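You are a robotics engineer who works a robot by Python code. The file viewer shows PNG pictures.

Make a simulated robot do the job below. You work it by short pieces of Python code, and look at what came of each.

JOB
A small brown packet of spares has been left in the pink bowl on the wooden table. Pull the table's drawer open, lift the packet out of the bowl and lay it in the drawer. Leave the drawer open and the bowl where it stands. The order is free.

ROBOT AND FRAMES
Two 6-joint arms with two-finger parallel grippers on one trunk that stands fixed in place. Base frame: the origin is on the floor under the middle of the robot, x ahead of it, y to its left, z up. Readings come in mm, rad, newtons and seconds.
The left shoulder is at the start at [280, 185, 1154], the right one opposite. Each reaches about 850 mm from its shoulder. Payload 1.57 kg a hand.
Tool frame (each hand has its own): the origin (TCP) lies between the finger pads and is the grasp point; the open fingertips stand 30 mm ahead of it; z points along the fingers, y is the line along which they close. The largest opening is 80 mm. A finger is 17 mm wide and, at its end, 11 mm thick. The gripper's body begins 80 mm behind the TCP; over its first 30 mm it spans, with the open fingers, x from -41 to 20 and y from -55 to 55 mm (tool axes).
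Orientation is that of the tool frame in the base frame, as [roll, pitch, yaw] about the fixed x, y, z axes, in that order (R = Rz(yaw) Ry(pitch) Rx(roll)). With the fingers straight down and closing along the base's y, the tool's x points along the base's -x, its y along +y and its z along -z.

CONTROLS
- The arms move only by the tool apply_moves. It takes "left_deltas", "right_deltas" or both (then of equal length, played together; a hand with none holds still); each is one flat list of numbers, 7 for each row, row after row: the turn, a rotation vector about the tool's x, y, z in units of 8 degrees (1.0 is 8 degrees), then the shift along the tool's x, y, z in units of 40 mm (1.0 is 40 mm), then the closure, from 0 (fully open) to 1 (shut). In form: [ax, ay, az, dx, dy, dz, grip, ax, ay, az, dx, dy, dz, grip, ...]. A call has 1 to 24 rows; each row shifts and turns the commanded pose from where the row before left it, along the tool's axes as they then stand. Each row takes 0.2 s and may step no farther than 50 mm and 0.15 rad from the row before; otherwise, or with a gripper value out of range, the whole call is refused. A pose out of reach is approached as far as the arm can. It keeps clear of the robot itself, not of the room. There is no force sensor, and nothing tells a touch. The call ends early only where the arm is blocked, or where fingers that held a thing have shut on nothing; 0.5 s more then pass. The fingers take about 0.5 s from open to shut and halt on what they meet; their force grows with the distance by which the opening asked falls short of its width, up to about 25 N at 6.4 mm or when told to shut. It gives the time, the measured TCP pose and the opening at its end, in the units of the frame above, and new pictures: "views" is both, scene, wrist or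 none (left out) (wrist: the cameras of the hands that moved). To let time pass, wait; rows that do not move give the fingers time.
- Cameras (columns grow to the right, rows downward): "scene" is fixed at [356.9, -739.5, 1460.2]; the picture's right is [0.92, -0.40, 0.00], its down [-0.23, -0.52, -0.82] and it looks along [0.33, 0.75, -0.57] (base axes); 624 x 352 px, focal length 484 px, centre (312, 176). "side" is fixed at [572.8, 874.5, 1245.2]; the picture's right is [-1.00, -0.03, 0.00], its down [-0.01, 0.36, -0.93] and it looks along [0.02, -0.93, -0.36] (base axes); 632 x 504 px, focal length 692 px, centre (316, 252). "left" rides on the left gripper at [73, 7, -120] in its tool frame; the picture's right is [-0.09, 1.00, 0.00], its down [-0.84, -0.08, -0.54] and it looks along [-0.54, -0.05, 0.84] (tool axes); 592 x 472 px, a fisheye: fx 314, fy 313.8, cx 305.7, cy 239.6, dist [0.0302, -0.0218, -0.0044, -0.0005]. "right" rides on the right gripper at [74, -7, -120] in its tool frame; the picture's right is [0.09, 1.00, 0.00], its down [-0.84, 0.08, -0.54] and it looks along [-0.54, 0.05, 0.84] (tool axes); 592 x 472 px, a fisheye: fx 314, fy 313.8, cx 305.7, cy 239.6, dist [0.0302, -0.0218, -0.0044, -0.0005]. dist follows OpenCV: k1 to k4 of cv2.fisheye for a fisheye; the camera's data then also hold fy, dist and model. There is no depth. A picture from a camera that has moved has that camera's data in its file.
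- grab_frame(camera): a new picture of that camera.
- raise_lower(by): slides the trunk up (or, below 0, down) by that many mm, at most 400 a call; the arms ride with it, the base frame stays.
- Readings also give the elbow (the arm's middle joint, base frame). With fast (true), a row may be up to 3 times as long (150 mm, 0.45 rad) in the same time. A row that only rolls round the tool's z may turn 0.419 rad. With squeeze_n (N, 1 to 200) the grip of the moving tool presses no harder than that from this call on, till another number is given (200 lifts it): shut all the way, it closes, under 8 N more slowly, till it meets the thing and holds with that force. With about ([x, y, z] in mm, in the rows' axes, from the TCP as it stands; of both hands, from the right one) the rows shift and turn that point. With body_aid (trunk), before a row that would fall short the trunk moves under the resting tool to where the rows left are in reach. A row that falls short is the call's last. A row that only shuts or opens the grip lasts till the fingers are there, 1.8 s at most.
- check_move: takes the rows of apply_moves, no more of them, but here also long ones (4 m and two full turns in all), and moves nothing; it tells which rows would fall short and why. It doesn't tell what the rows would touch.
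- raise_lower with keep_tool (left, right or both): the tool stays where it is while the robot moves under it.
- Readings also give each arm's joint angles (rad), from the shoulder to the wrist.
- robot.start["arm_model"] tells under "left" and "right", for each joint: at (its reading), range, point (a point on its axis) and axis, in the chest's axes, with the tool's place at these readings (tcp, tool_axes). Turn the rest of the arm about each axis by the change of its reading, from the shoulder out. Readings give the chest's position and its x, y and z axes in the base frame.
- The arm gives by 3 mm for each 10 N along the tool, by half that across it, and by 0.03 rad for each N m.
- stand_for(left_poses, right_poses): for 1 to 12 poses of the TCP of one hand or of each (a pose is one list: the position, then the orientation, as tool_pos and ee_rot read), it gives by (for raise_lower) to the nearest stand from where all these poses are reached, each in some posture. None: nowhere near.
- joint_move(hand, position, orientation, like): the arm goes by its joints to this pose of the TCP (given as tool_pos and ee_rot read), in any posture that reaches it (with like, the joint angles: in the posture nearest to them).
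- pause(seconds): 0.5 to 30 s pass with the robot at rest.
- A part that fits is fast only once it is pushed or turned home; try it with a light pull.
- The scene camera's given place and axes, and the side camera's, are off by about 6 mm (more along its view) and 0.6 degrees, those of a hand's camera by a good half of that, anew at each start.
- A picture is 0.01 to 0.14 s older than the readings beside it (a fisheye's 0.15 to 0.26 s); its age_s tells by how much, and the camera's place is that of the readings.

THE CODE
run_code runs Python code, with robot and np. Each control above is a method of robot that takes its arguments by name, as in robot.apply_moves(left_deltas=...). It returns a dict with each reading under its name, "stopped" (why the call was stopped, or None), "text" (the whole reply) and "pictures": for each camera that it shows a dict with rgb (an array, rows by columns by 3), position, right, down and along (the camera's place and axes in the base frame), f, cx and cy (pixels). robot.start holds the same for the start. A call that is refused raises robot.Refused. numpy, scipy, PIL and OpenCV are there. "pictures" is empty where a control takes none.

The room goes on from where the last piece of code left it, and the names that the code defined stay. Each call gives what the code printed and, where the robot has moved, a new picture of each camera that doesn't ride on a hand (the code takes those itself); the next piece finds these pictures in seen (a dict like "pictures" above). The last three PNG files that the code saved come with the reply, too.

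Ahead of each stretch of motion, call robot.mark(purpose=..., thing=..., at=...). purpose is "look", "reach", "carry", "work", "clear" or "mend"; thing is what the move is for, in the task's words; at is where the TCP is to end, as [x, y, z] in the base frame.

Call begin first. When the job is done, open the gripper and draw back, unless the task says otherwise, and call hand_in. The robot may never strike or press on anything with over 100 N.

Request:
begin()

```text
The code runs in /workdir/runs/start0.
t: 0.0
left_tool_pos: [584.3, 172.8, 1065.7]
left_ee_rot: [3.139, 0.001, 3.141]
left_opening: 80.0
left_joint angles: [-0.038, 0.126, 0.0, 2.248, 0.0, 0.768, 0.038]
left_elbow: [354.2, 182.1, 1475.4]
right_tool_pos: [558.0, -243.5, 1090.6]
right_ee_rot: [-3.141, 0.0, -3.14]
right_opening: 80.1
right_joint angles: [0.206, 0.021, 0.0, 2.274, 0.0, 0.848, -0.206]
right_elbow: [320.7, -194.0, 1480.9]
trunk travel left (down, up): [-749.0, 241.0]
chest position: [279.4, -0.2, 1153.5]
chest axes: [[1.0, -0.0004, -0.0001], [0.0004, 1.0, 0.0], [0.0001, 0.0, 1.0]]
at 0 s; pictures: scene, side
```

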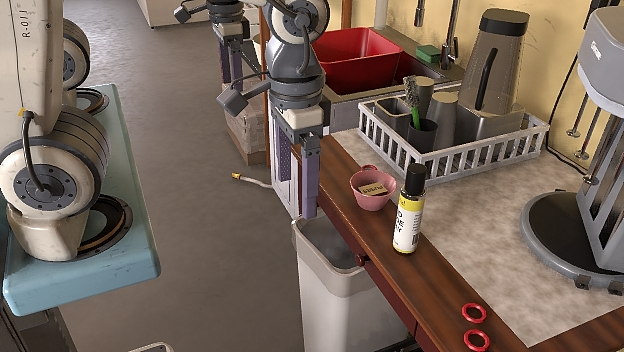

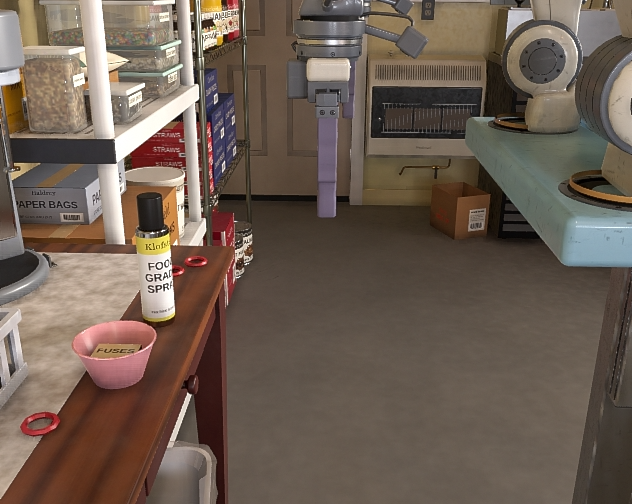

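```python
from PIL import Image
import cv2, json
print(robot.start.keys())
print(robot.start['text'])
print(robot.start['arm_model'])
P=dict(robot.start['pictures'])
for c in ['left','right']:
    r=robot.grab_frame(camera=c); P[c]=r['pictures'][c]
for k,p in P.items():
    print(k,{a:b for a,b in p.items() if a!='rgb'})
def save(p,name,box=None,s=2):
    im=Image.fromarray(np.asarray(p['rgb']).astype(np.uint8))
    if box: im=im.crop(box)
    im=im.resize((int(im.width*s),int(im.height*s)),Image.BICUBIC); im.save(name)
save(P['scene'],'scene.png',s=2.5)
save(P['left'],'left.png');save(P['right'],'right.png')
```

```text
dict_keys(['stopped', 'text', 't', 'left_tool_pos', 'left_ee_rot', 'left_opening', 'left_joint angles', 'left_elbow', 'right_tool_pos', 'right_ee_rot', 'right_opening', 'right_joint angles', 'right_elbow', 'trunk travel left (down, up)', 'chest position', 'chest axes', 'pictures', 'arm_model'])
t: 0.0
left_tool_pos: [584.3, 172.8, 1065.7]
left_ee_rot: [3.139, 0.001, 3.141]
left_opening: 80.0
left_joint angles: [-0.038, 0.126, 0.0, 2.248, 0.0, 0.768, 0.038]
left_elbow: [354.2, 182.1, 1475.4]
right_tool_pos: [558.0, -243.5, 1090.6]
right_ee_rot: [-3.141, 0.0, -3.14]
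right_opening: 80.1
right_joint angles: [0.206, 0.021, 0.0, 2.274, 0.0, 0.848, -0.206]
right_elbow: [320.7, -194.0, 1480.9]
trunk travel left (down, up): [-749.0, 241.0]
chest position: [279.4, -0.2, 1153.5]
chest axes: [[1.0, -0.0004, -0.0001], [0.0004, 1.0, 0.0], [0.0001, 0.0, 1.0]]
{'left': {'at': [-0.03875, 0.12531, 0.0, 2.24851, 0.0, 0.76794, 0.03822], 'range': [[-1.95477, 1.95477], [-0.31416, 2.70526], [0.0, 0.0], [0.03491, 2.56563], [-2.86234, 2.86234], [-2.00713, 2.00713], [-3.00197, 3.00197]], 'point': [[-0.1, 185.0, -99.9], [-0.1, 185.0, 0.1], [12.2, 184.5, 97.9], [76.1, 182.1, 321.7], [166.4, 178.6, 279.3], [303.9, 173.2, 136.7], [303.9, 173.2, 66.7]], 'axis': [[-0.0001, 0.0, 1.0], [0.0387, 0.9992, 0.0], [0.0, 0.0, 0.0], [0.0387, 0.9992, 0.0], [-0.694, 0.0269, 0.7194], [0.0388, 0.9992, 0.0], [0.0001, 0.0, 1.0]], 'slides': [False, False, False, False, False, False, False], 'tcp': [303.9, 173.2, -88.3], 'tool_axes': [[-1.0, 0.0005, 0.0001], [0.0005, 1.0, 0.0], [-0.0001, 0.0, -1.0]]}, 'right': {'at': [0.2063, 0.02042, 0.0, 2.27364, -0.00017, 0.84753, -0.20595], 'range': [[-1.95477, 1.95477], [-0.31416, 2.70526], [0.0, 0.0], [0.03491, 2.56563], [-2.86234, 2.86234], [-2.00713, 2.00713], [-3.00197, 3.00197]], 'point': [[-0.1, -185.0, -99.9], [-0.1, -185.0, 0.1], [1.9, -185.4, 98.7], [41.2, -193.6, 327.9], [132.6, -212.8, 292.8], [278.0, -243.2, 161.7], [278.0, -243.2, 91.7]], 'axis': [[0.0001, 0.0, -1.0], [0.2049, 0.9788, 0.0], [0.0, 0.0, 0.0], [0.2049, 0.9788, 0.0], [0.7338, -0.1536, -0.6617], [0.2048, 0.9788, -0.0001], [0.0002, -0.0001, -1.0]], 'slides': [False, False, False, False, False, False, False], 'tcp': [278.0, -243.2, -63.3], 'tool_axes': [[-1.0, 0.0003, -0.0002], [0.0003, 1.0, -0.0001], [0.0002, -0.0001, -1.0]]}}
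scene {'position': array([ 356.9, -739.5, 1460.2]), 'right': array([ 0.9166, -0.3999,  0.    ]), 'down': array([-0.2275, -0.5215, -0.8224]), 'along': array([ 0.3289,  0.7538, -0.5689]), 'f': 483.6, 'cx': 312.0, 'cy': 176.0, 'age_s': 0.075}
right {'position': array([ 484.1, -250. , 1211. ]), 'right': array([-0.092 ,  0.9957, -0.0018]), 'down': array([0.8371, 0.0784, 0.5413]), 'along': array([ 0.5392,  0.0484, -0.8409]), 'f': 314.0, 'cx': 305.7, 'cy': 239.6, 'fy': 313.8, 'dist': array([ 0.0302, -0.0218, -0.0044, -0.0005]), 'model': 'fisheye', 'age_s': 0.187}
left {'position': array([ 510.4,  179.8, 1186. ]), 'right': array([ 0.093 ,  0.9957, -0.0012]), 'down': array([ 0.837 , -0.0774,  0.5417]), 'along': array([ 0.5392, -0.0513, -0.8406]), 'f': 314.0, 'cx': 305.7, 'cy': 239.6, 'fy': 313.8, 'dist': array([ 0.0302, -0.0218, -0.0044, -0.0005]), 'model': 'fisheye', 'age_s': 0.175}
side {'position': array([ 572.8,  874.5, 1245.2]), 'right': array([-0.9997, -0.026 ,  0.    ]), 'down': array([-0.0093,  0.3584, -0.9335]), 'along': array([ 0.0243, -0.9332, -0.3585]), 'f': 692.4, 'cx': 316.0, 'cy': 252.0, 'age_s': 0.088}
at 0 s; pictures: scene.png, left.png, right.png
```

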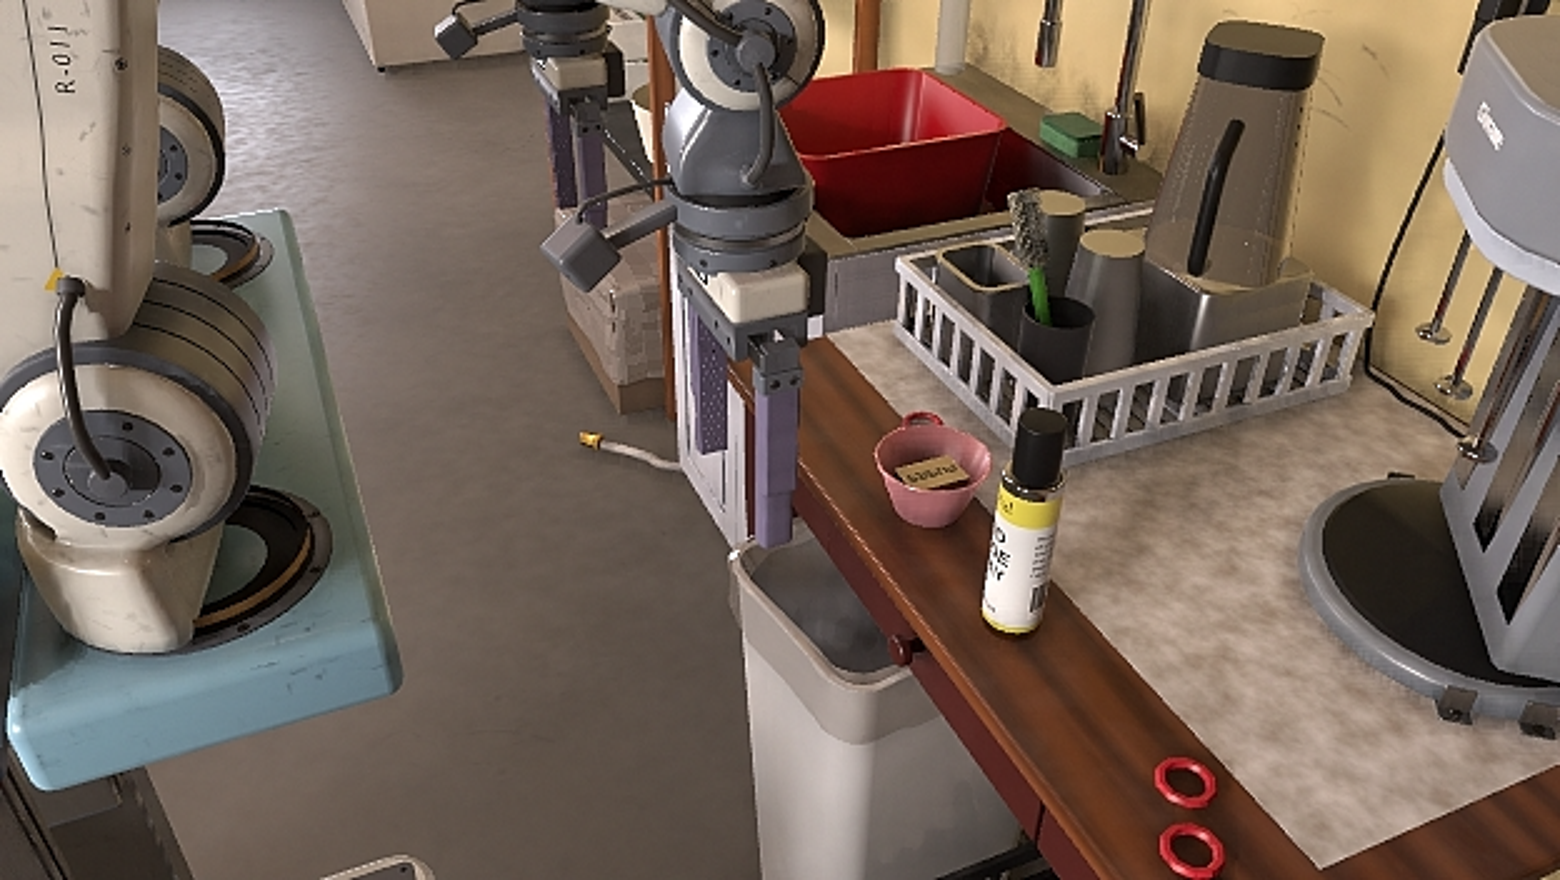

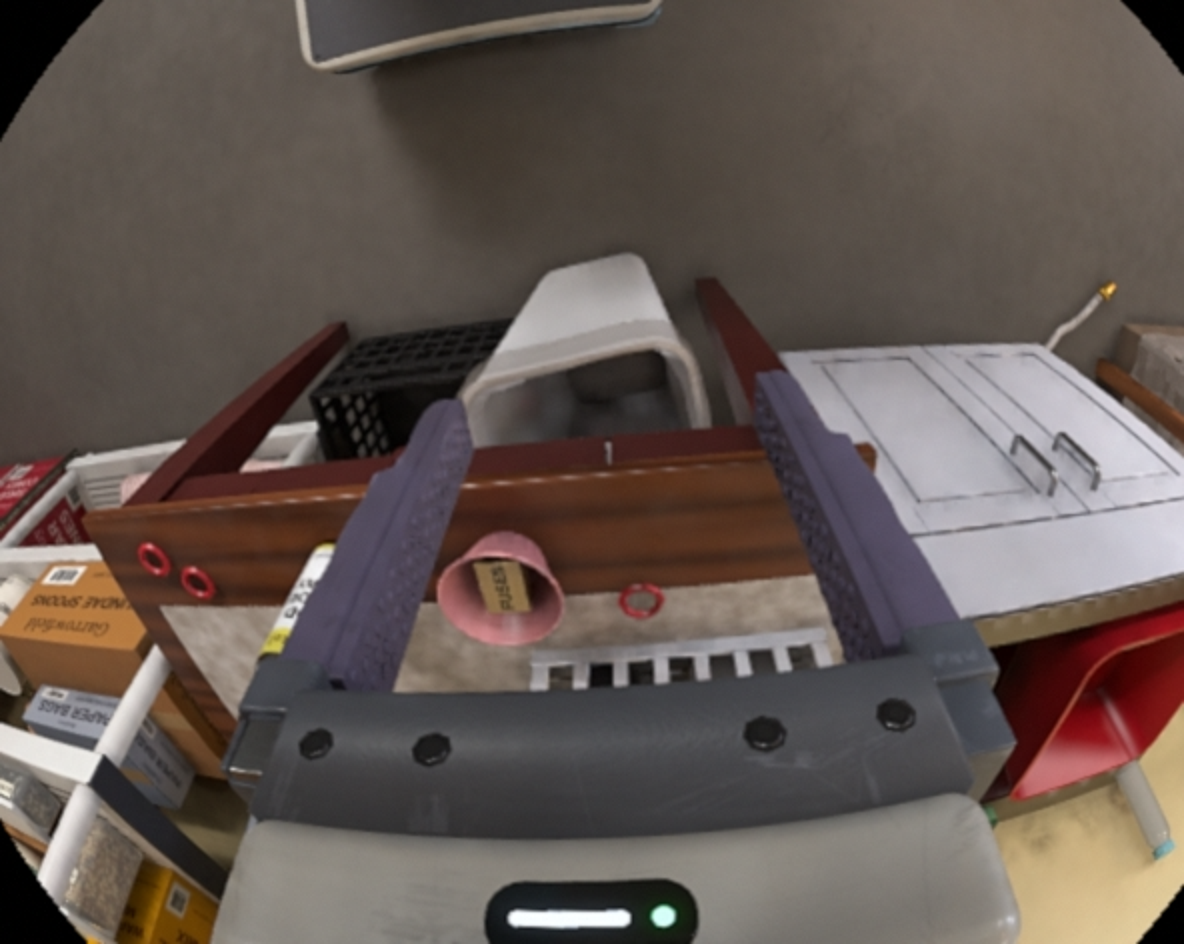

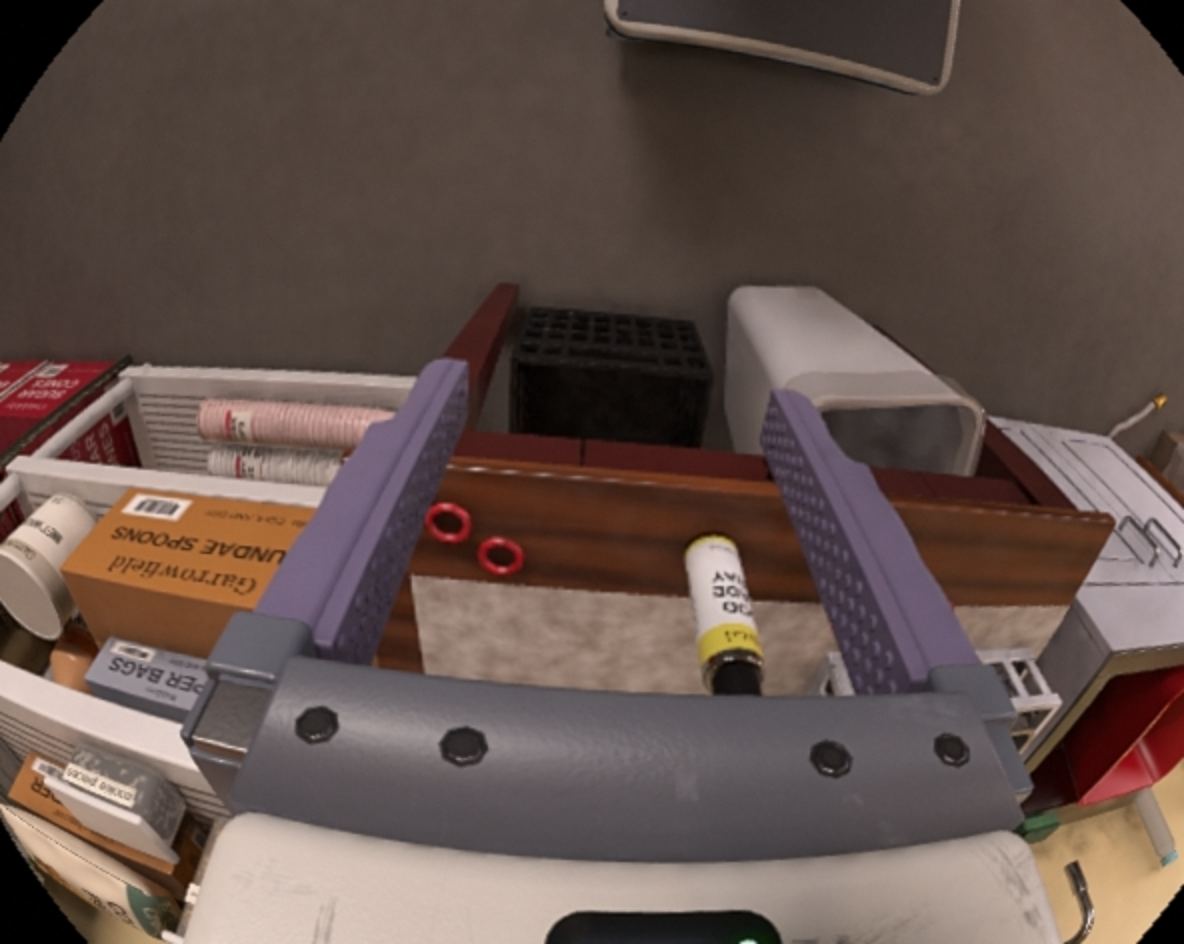

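```python
from PIL import ImageDraw
def zoom(p,name,box,s=8,grid=10):
    im=Image.fromarray(np.asarray(p['rgb']).astype(np.uint8)).crop(box)
    im=im.resize((int(im.width*s),int(im.height*s)),Image.BICUBIC)
    d=ImageDraw.Draw(im)
    if grid:
        for x in range((box[0]//grid+1)*grid,box[2],grid):
            X=(x-box[0]+.5)*s; d.line([(X,0),(X,8)],fill='cyan'); d.text((X+2,8),str(x),fill='cyan')
        for y in range((box[1]//grid+1)*grid,box[3],grid):
            Y=(y-box[1]+.5)*s; d.line([(0,Y),(8,Y)],fill='cyan'); d.text((10,Y-4),str(y),fill='cyan')
    im.save(name)
zoom(P['scene'],'a.png',(320,150,440,290))
zoom(P['side'],'b.png',(60,300,230,430))
zoom(P['left'],'c.png',(200,240,320,340))
```

```text
at 0 s; pictures: a.png, b.png, c.png
```

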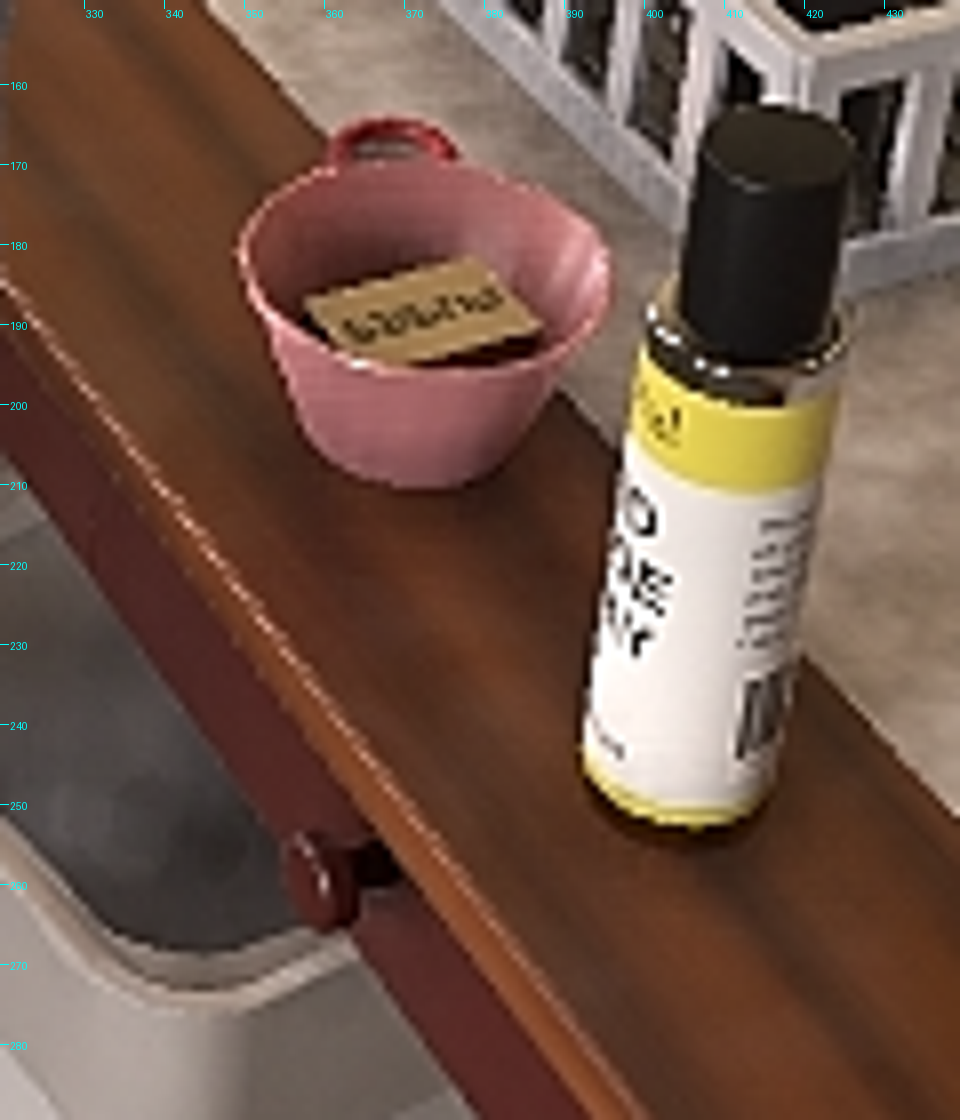

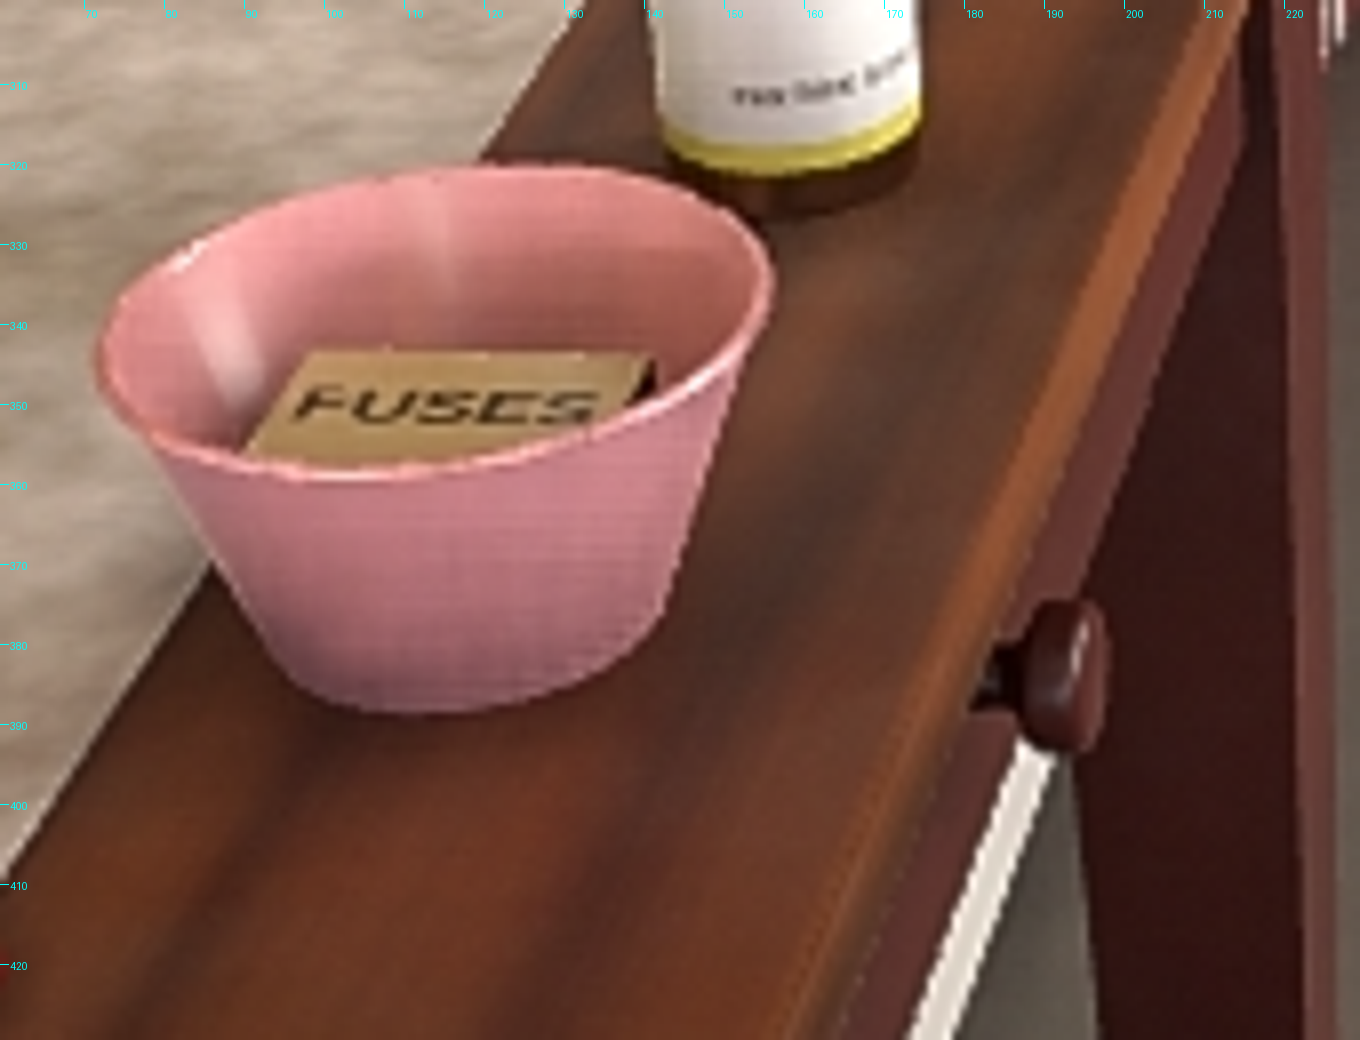

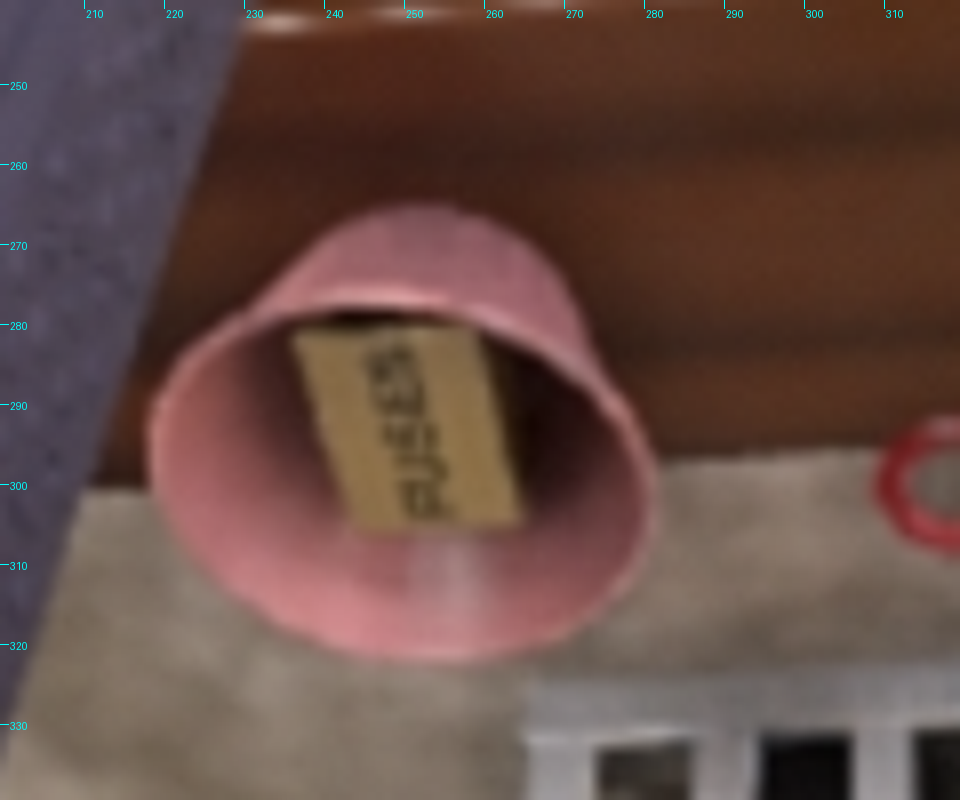

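```python
from scipy.spatial.transform import Rotation as Rot
from scipy.optimize import least_squares
np.set_printoptions(precision=3,suppress=True)
def axes(p): return np.array([p['right'],p['down'],p['along']]).T
def ray(p,uv):
    if p.get('model')=='fisheye':
        K=np.array([[p['f'],0,p['cx']],[0,p['fy'],p['cy']],[0,0,1]])
        x,y=cv2.fisheye.undistortPoints(np.array([[uv]],float),K,np.array(p['dist'],float))[0,0]
    else: x=(uv[0]-p['cx'])/p['f']; y=(uv[1]-p['cy'])/p['f']
    d=axes(p)@np.array([x,y,1.]); return np.array(p['position'],float),d/np.linalg.norm(d)
def proj(p,X):
    c=(np.atleast_2d(X)-p['position'])@axes(p)
    if p.get('model')=='fisheye':
        r=np.hypot(c[:,0],c[:,1]); th=np.arctan2(r,c[:,2]); k=p['dist']
        td=th*(1+k[0]*th**2+k[1]*th**4+k[2]*th**6+k[3]*th**8)
        o=np.c_[p['cx']+p['f']*td*c[:,0]/r,p['cy']+p['fy']*td*c[:,1]/r]
    else: o=np.c_[p['cx']+p['f']*c[:,0]/c[:,2],p['cy']+p['f']*c[:,1]/c[:,2]]
    return o if np.ndim(X)>1 else o[0]
def tri(*obs):
    A=np.zeros((3,3));b=np.zeros(3)
    for p,uv in obs:
        o,d=ray(p,uv);M=np.eye(3)-np.outer(d,d);A+=M;b+=M@o
    X=np.linalg.solve(A,b)
    return X,[np.round(proj(p,X)-uv,1).tolist() for p,uv in obs]
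def onz(p,uv,z):
    o,d=ray(p,uv);return o+d*(z-o[2])/d[2]
def onx(p,uv,x):
    o,d=ray(p,uv);return o+d*(x-o[0])/d[0]
S,D,L,R=P['scene'],P['side'],P['left'],P['right']
print('knob',tri((S,(359.5,259.5)),(D,(192.8,384))))
print('pk -+',tri((S,(357.5,186.3)),(L,(258.5,280.3))))
print('pk ++',tri((S,(378.5,181.3)),(L,(265,305))))
print('pk +-',tri((S,(387.5,190.3)),(L,(243.5,306.2)),(D,(98.2,343.2))))
print('pk --',tri((L,(236,281)),(D,(141,343.5))))
print('ring1',tri((S,(368.5,168.5)),(L,(320.5,300)),(D,(40,423.5))))
print('ring2',tri((S,(473.7,312.8)),(L,(98.7,290.5)),(R,(250,277))))
print('ring3',tri((S,(476.3,340)),(L,(76.5,279)),(R,(223.7,261.3)),(D,(195.5,261))))
print('cap',tri((S,(416.5,168)),(D,(149.5,196))))
zoom(R,'a.png',(200,190,560,320),4,20)
zoom(L,'b.png',(30,190,460,340),3.5,20)
zoom(D,'c.png',(0,180,280,504),4,20)
```

```text
knob (array([783.285, -44.35 , 670.313]), [[1.5, -1.0], [2.3, 1.1]])
pk -+ (array([831.669,  70.552, 789.572]), [[1.3, -1.4], [-0.3, -2.8]])
pk ++ (array([889.501,  71.069, 788.277]), [[1.4, -1.7], [-0.4, -2.9]])
pk +- (array([894.051,  32.771, 784.785]), [[2.1, -1.4], [1.0, -2.7], [1.6, -0.8]])
pk -- (array([838.956,  29.775, 783.564]), [[0.1, -1.1], [-1.0, -0.9]])
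ring1 (array([923.402, 172.436, 751.166]), [[2.0, -0.6], [1.9, -2.1], [2.4, -1.6]])
ring2 (array([ 875.271, -318.271,  746.936]), [[4.2, -2.1], [-1.4, -3.0], [2.2, -0.7]])
ring3 (array([ 840.322, -368.183,  747.668]), [[4.5, -2.3], [-1.3, -3.1], [2.2, -1.4], [-0.6, -0.5]])
cap (array([ 846.822, -117.202,  950.316]), [[0.7, -0.8], [0.9, 0.8]])
at 0 s; pictures: a.png, b.png, c.png
```

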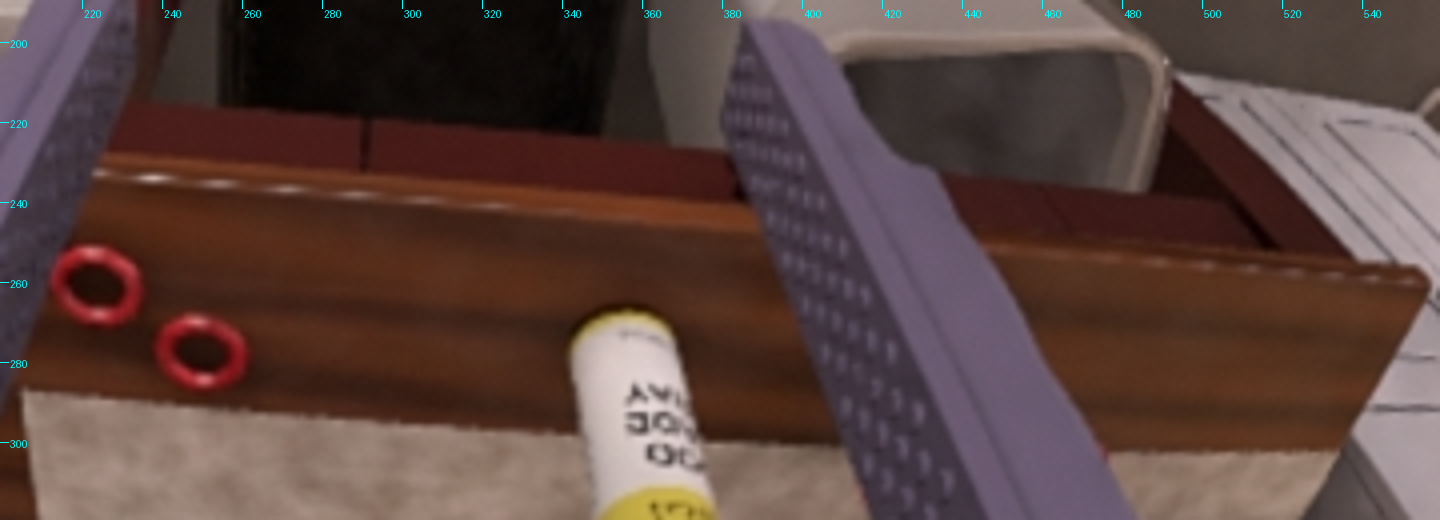

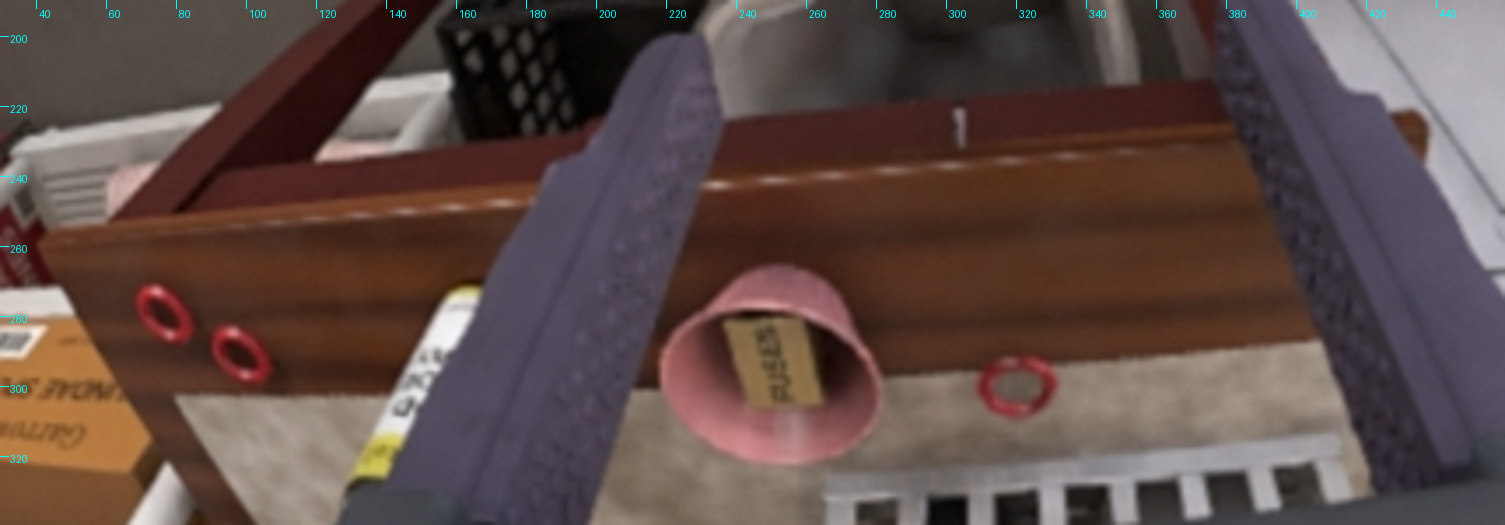

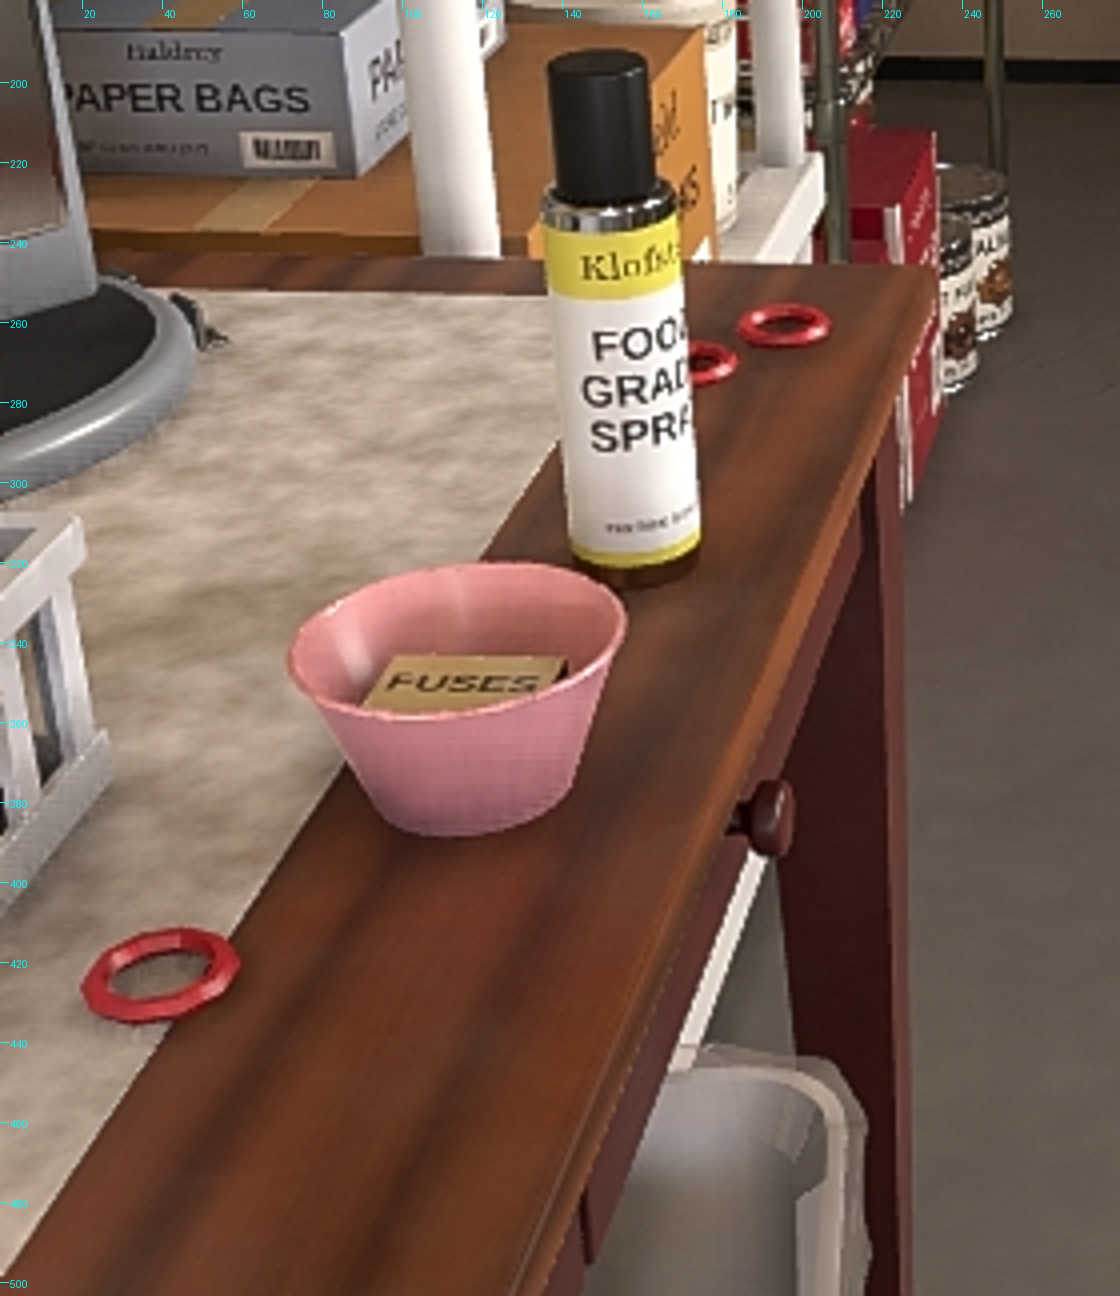

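```python
print(proj(S,np.array([[558-8.5,-294.5,1060.6],[558+8.5,-294.5,1060.6],[558-8.5,-203.5,1060.6],[558+8.5,-203.5,1060.6],[584.3,121.8,1035.7],[584.3,212.8,1035.7]])))
print(proj(D,np.array([[584.3-8.5,223.8,1035.7],[584.3+8.5,223.8,1035.7]])))
zoom(S,'a.png',(210,40,340,240),6)
zoom(D,'b.png',(290,90,370,230),8)
zoom(S,'c.png',(390,280,560,352),8)
```

```text
[[310.905 216.741]
 [322.843 213.419]
 [285.681 179.683]
 [296.651 176.983]
 [243.883  99.973]
 [231.384  82.824]]
[[330.123 213.778]
 [312.881 213.641]]
at 0 s; pictures: a.png, b.png, c.png
```

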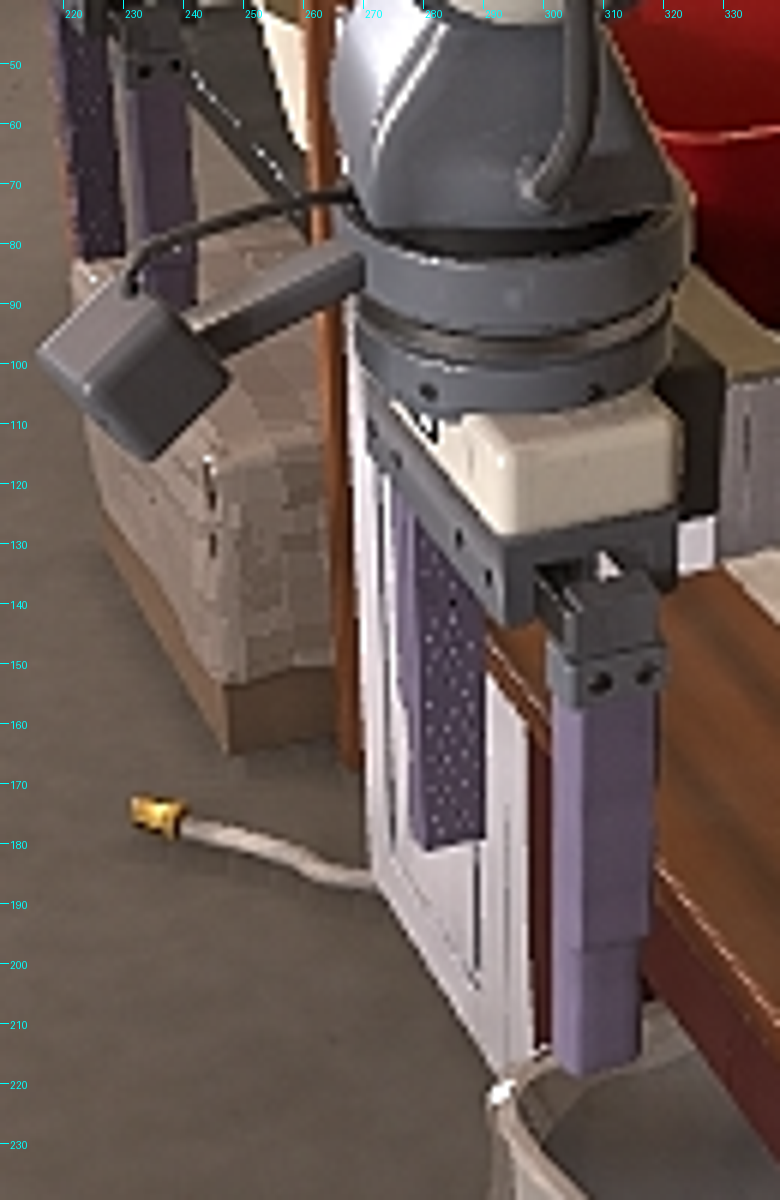

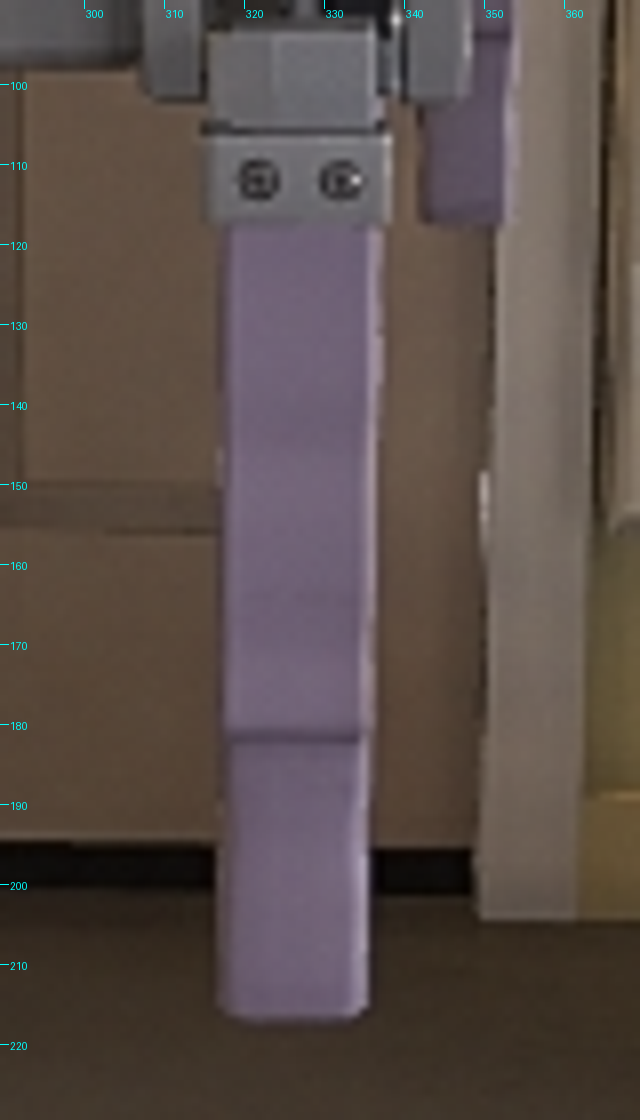

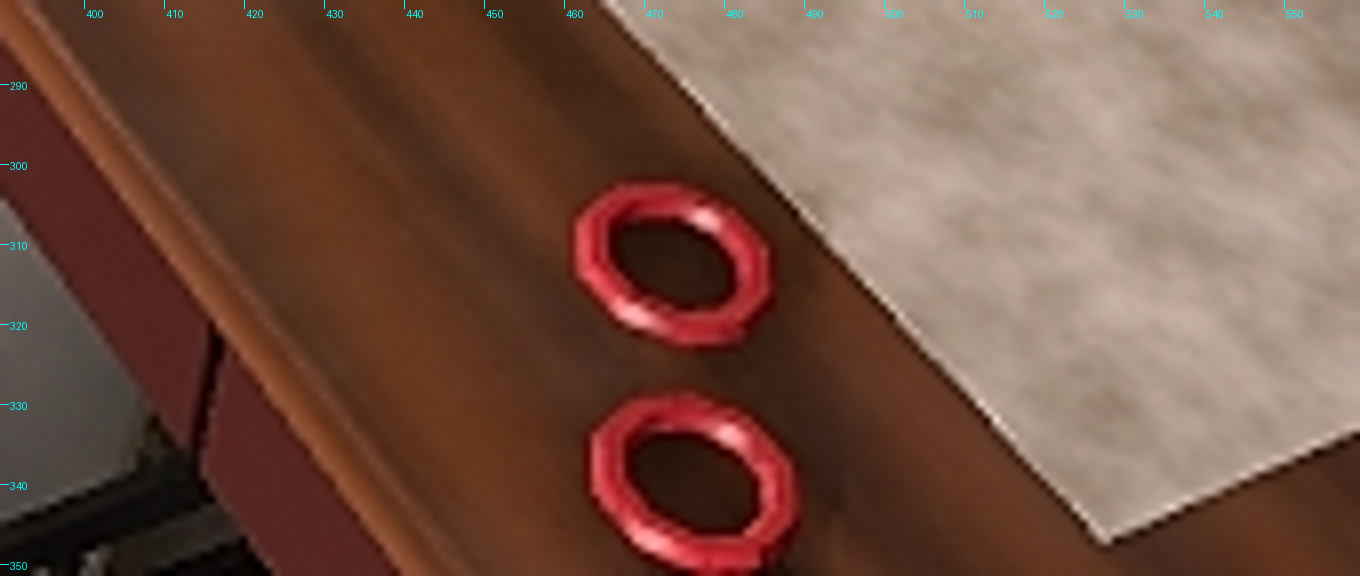

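```python
cams0={'S':S,'D':D,'L':L,'R':R}
obs={'knob':{'S':(359.5,259.5),'D':(192.8,384)},
'p-+':{'S':(357.5,186.3),'L':(258.5,280.3)},
'p++':{'S':(378.5,181.3),'L':(265,305)},
'p+-':{'S':(387.5,190.3),'L':(243.5,306.2),'D':(98.2,343.2)},
'p--':{'L':(236,281),'D':(141,343.5)},
'r1':{'S':(368.7,169.7),'L':(320.5,300),'D':(39.7,423.2)},
'r2':{'S':(473.6,312.4),'L':(98.5,290.8),'R':(250,277.2)},
'r3':{'S':(476.1,339.9),'L':(76.5,279),'R':(223.7,260.8),'D':(195.5,260.8)},
'cap':{'S':(416.5,168),'D':(149.3,195.7)},
'mat-':{'S':(527.7,347.6),'L':(79.6,302.3),'R':(205,287)},
'mat+':{'S':(329.5,134.3),'R':(535,302)},
'gap-':{'S':(413.8,336.8),'R':(291,218.7)},
'gap+':{'L':(303.5,220),'D':(147.3,495)},
}
known=[('S',[558,-294.5,1060.6],(311,217.7)),('S',[558,-203.5,1060.6],(285,180.2)),('S',[584.3,212.8,1035.7],(226.3,83)),
('D',[584.3,223.8,1035.7],(326,217)),('D',[558,-203.5,1060.6],(347.5,117.6))]
def adj(p,v):
    q=dict(p);Rm=Rot.from_rotvec(v[:3]).as_matrix()
    A=axes(p)@Rm
    q['right'],q['down'],q['along']=A.T
    q['position']=p['position']+axes(p)@v[3:];return q
names=list(obs);X0=np.array([tri(*[(cams0[c],uv) for c,uv in obs[n].items()])[0] for n in names])
def res(x):
    V=x[:24].reshape(4,6);X=x[24:].reshape(-1,3);C={k:adj(cams0[k],V[i]) for i,k in enumerate(cams0)}
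    r=[]
    for n,Xi in zip(names,X):
        for c,uv in obs[n].items(): r+=list((proj(C[c],Xi)-uv)/.5)
    for c,Xi,uv in known: r+=list((proj(C[c],np.array(Xi))-uv)/.8)
    for i in range(4):
        s=1 if i<2 else .55
        r+=list(V[i,:3]/(.008*s))+list(V[i,3:]/(5*s))
    z={n:X[i,2] for i,n in enumerate(names)}
    r+=[z['r2']-z['r3'],(z['r1']-z['r3']-1)/2,z['mat-']-z['mat+'],z['gap-']-z['gap+']]
    return np.array(r)
o=least_squares(res,np.r_[np.zeros(24),X0.ravel()],x_scale='jac')
V=o.x[:24].reshape(4,6);print(V,o.cost)
for n,X in zip(names,o.x[24:].reshape(-1,3)):print(n,X)
C={k:adj(cams0[k],V[i]) for i,k in enumerate(cams0)}
rim={'S':[(349.5,182),(396,184),(370,169),(374,195.6),(355,173.5),(390,175.5),(358,192),(390,192.5)],
'D':[(71.8,345),(156.2,335),(125,320),(102,359),(85,330),(140,350.5),(80,355),(147,323.5)],
'L':[(218.3,295),(281.5,301),(255,322),(248,276.5),(230,279.7),(270,284.3),(228,313),(274,315.5)]}
def rr(x): return [np.linalg.norm(onz(C[c],uv,x[2])[:2]-x[:2])-x[3] for c in rim for uv in rim[c]]
o2=least_squares(rr,[865,50,810,55]);print('rim',o2.x,np.round(o2.fun,1))
for c,uv in [('S',(324,190)),('S',(353,228)),('S',(420,316)),('L',(233.5,242.3)),('L',(142,250)),('L',(335,234)),('R',(237.5,234)),('R',(516,256))]: print('edge',c,onz(C[c],uv,745))
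```

```text
[[-0.002  0.009 -0.01   1.869 -4.769  0.271]
 [ 0.003 -0.001 -0.002 -3.402 -1.337  3.323]
 [ 0.003 -0.002  0.004  0.748  1.196 -5.96 ]
 [-0.003  0.001 -0.002  0.138  1.48   0.7  ]] 16.364133113605675
knob [791.845 -50.945 673.9  ]
p-+ [840.604  67.836 787.283]
p++ [899.429  68.34  786.45 ]
p+- [900.926  28.073 785.79 ]
p-- [841.191  27.432 785.388]
r1 [931.229 167.742 750.664]
r2 [ 879.337 -321.207  750.653]
r3 [ 844.259 -371.256  750.808]
cap [ 853.909 -122.014  954.823]
mat- [ 920.519 -416.557  745.409]
mat+ [919.807 383.706 745.448]
gap- [ 812.994 -251.73   627.907]
gap+ [816.858 145.723 627.976]
rim [869.92   48.939 804.864  54.264] [-0.2  0.6  1.2 -2.  -2.1 -1.  -0.3 -0.5  0.6  0.4  0.9  1.4 -0.9 -0.6
  1.5  1.2  1.1  0.4 -0.5  0.2  0.4 -0.5 -0.1 -1.3]
edge S [787.3   137.707 745.   ]
edge S [787.042 -18.646 745.   ]
edge S [ 786.331 -285.653  745.   ]
edge L [786.527  27.998 745.   ]
edge L [ 786.367 -157.956  745.   ]
edge L [786.745 202.584 745.   ]
edge R [ 786.148 -343.931  745.   ]
edge R [784.905 231.473 745.   ]
at 0 s; pictures: none, as the robot has not moved
```

```python
AM=robot.start['arm_model']; st=robot.start
def fk(h,q,chest=None):
    m=AM[h];Rm=np.array(m['tool_axes']).T;p=np.array(m['tcp'],float)
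    for i in range(6,-1,-1):
        a=np.array(m['axis'][i]);
        if not a.any(): continue
        Q=Rot.from_rotvec(a/np.linalg.norm(a)*(q[i]-m['at'][i])).as_matrix();c=np.array(m['point'][i])
        p=c+Q@(p-c);Rm=Q@Rm
    return p+np.array(st['chest position'] if chest is None else chest),Rm
def ik(h,p,Rm,q0):
    def f(q):
        a,B=fk(h,q);return np.r_[a-p,300*Rot.from_matrix(B.T@Rm).as_rotvec(),.05*(q-q0)]
    o=least_squares(f,np.array(q0,float));return o.x,round(float(np.abs(o.fun[:6]).max()),1)
R0=np.diag([-1.,1,-1])
def ori(tilt,yaw=0): return Rot.from_euler('z',yaw,degrees=True).as_matrix()@Rot.from_euler('y',-tilt,degrees=True).as_matrix()@R0
def rpy(Rm): return Rot.from_matrix(Rm).as_euler('xyz').tolist()
def pose(h): return np.array(st[h+'_tool_pos'],float),Rot.from_euler('xyz',st[h+'_ee_rot']).as_matrix()
def rows_from(p,Rm,seq):
    out=[]
    for a,B,g in seq:
        out+=list(Rot.from_matrix(Rm.T@B).as_rotvec()/np.radians(8))+list(Rm.T@(np.array(a)-p)/40)+[float(g)]
        p,Rm=np.array(a),B
    return [float(v) for v in out]
Rk=ori(48);knob=np.array([792,-52,674.]);print(Rk)
q=np.array([-.35,1.3,0,1.8,0,-.7,0])
for p in [knob-Rk[:,2]*86,knob-Rk[:,2]*16]+[knob-Rk[:,2]*16-[d,0,0] for d in (100,200,230)]+[knob-Rk[:,2]*76-[200,0,0]]:
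    q,e=ik('right',p,Rk,q);print(p,q,e)
qpre,_=ik('right',knob-Rk[:,2]*86,Rk,np.array([-.35,1.3,0,1.8,0,-.7,0]))
q0=np.array(st['right_joint angles'])
seq=[(*fk('right',q0+(qpre-q0)*s),0) for s in np.linspace(0,1,13)[1:]]
for a,_,_ in seq:print(a)
seq+=[(knob-Rk[:,2]*d,Rk,0) for d in (50,16)]+[(knob-Rk[:,2]*16-[d,0,0],Rk,0) for d in (40,80,120,160,200)]+[(knob-Rk[:,2]*60-[200,0,0],Rk,0)]
print(robot.check_move(right_deltas=rows_from(*pose('right'),seq))['text'])
q=np.array(st['left_joint angles'])
for p in [(862,48,890),(870,48,797),(720,-20,860),(720,-20,690),(690,40,690)]:
    q,e=ik('left',np.array(p),ori(6),q);print(p,q,e)
```

```text
[[-0.669  0.     0.743]
 [ 0.     1.     0.   ]
 [-0.743  0.    -0.669]]
[728.09  -52.    731.545] [-0.442  1.398  0.     1.927  0.386 -1.006  0.093] 0.0
[780.11  -52.    684.706] [-0.38   1.543  0.     1.619  0.373 -0.856  0.01 ] 0.0
[680.11  -52.    684.706] [-0.518  1.557  0.     1.912  0.419 -1.131  0.177] 0.0
[580.11  -52.    684.706] [-0.784  1.641  0.     2.106  0.573 -1.317  0.428] 0.0
[550.11  -52.    684.706] [-0.91   1.673  0.     2.145  0.648 -1.332  0.533] 0.0
[535.521 -52.    724.854] [-0.982  1.577  0.     2.296  0.686 -1.347  0.606] 0.0
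[ 597.718 -229.279 1063.38 ]
[ 634.608 -212.665 1035.069]
[ 667.237 -194.143 1005.219]
[ 695.132 -174.47   974.091]
[ 717.932 -154.383  942.018]
[ 735.391 -134.581  909.399]
[ 747.375 -115.71   876.704]
[753.865 -98.34  844.461]
[754.952 -82.954 813.238]
[750.825 -69.937 783.627]
[741.757 -59.564 756.211]
[728.09  -52.    731.545]
every row is in reach
(862, 48, 890) [-0.24   1.165  0.     1.012 -0.033  0.863  0.26 ] 0.0
(870, 48, 797) [-0.237  1.416  0.     0.806 -0.034  0.818  0.258] 0.0
(720, -20, 860) [-0.456  0.944  0.     1.668 -0.109  0.437  0.553] 0.0
(720, -20, 690) [-0.456  1.4    0.     1.386 -0.176  0.266  0.624] 0.0
(690, 40, 690) [-0.358  1.339  0.     1.629 -0.451  0.084  0.806] 0.0
at 0 s; pictures: scene, side
```

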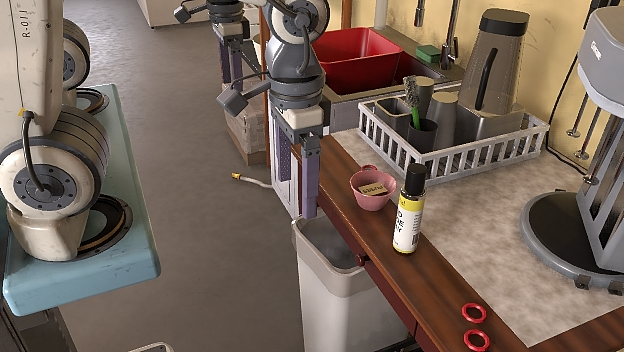

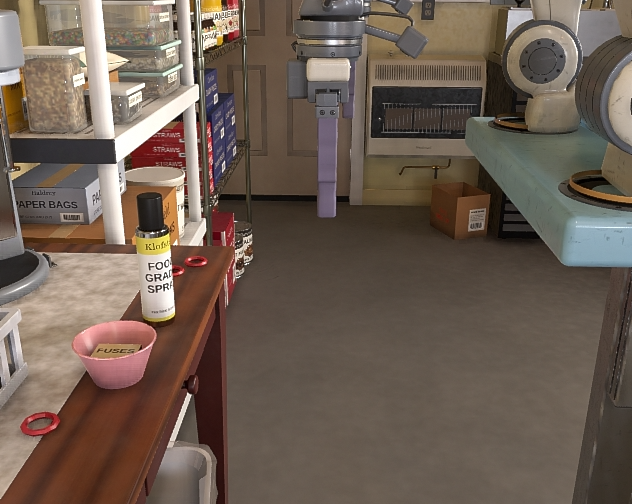

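```python
pre=np.array([705,-52,722.])
qpre,_=ik('right',pre,Rk,qpre)
robot.mark(purpose='reach',thing="drawer's knob",at=(knob-Rk[:,2]*16).tolist())
st=robot.joint_move(hand='right',position=pre.tolist(),orientation=rpy(Rk),like=[float(v) if i!=2 else 0. for i,v in enumerate(qpre)])
print(st['text'])
R1=robot.grab_frame(camera='right')['pictures']['right']
save(R1,'a.png')
print(proj(adj(R1,V[3]),knob),proj(R1,knob))
```

```text
t: 3.5
left_tool_pos: [584.4, 172.8, 1065.5]
left_ee_rot: [3.139, 0.001, 3.139]
left_opening: 80.0
left_joint angles: [-0.04, 0.126, 0.0, 2.248, 0.0, 0.768, 0.038]
left_elbow: [354.2, 182.1, 1475.4]
right_tool_pos: [706.5, -52.3, 722.4]
right_ee_rot: [-3.137, 0.839, -3.139]
right_opening: 80.1
right_joint angles: [-0.478, 1.433, 0.0, 1.965, 0.403, -1.07, 0.129]
right_elbow: [574.1, -32.0, 1164.6]
trunk travel left (down, up): [-749.0, 241.0]
chest position: [279.4, -0.1, 1153.5]
chest axes: [[1.0, 0.0, -0.0001], [0.0, 1.0, 0.0], [0.0001, 0.0, 1.0]]
[303.679 188.782] [303.979 191.701]
at 3 s; pictures: scene, side, a.png
```

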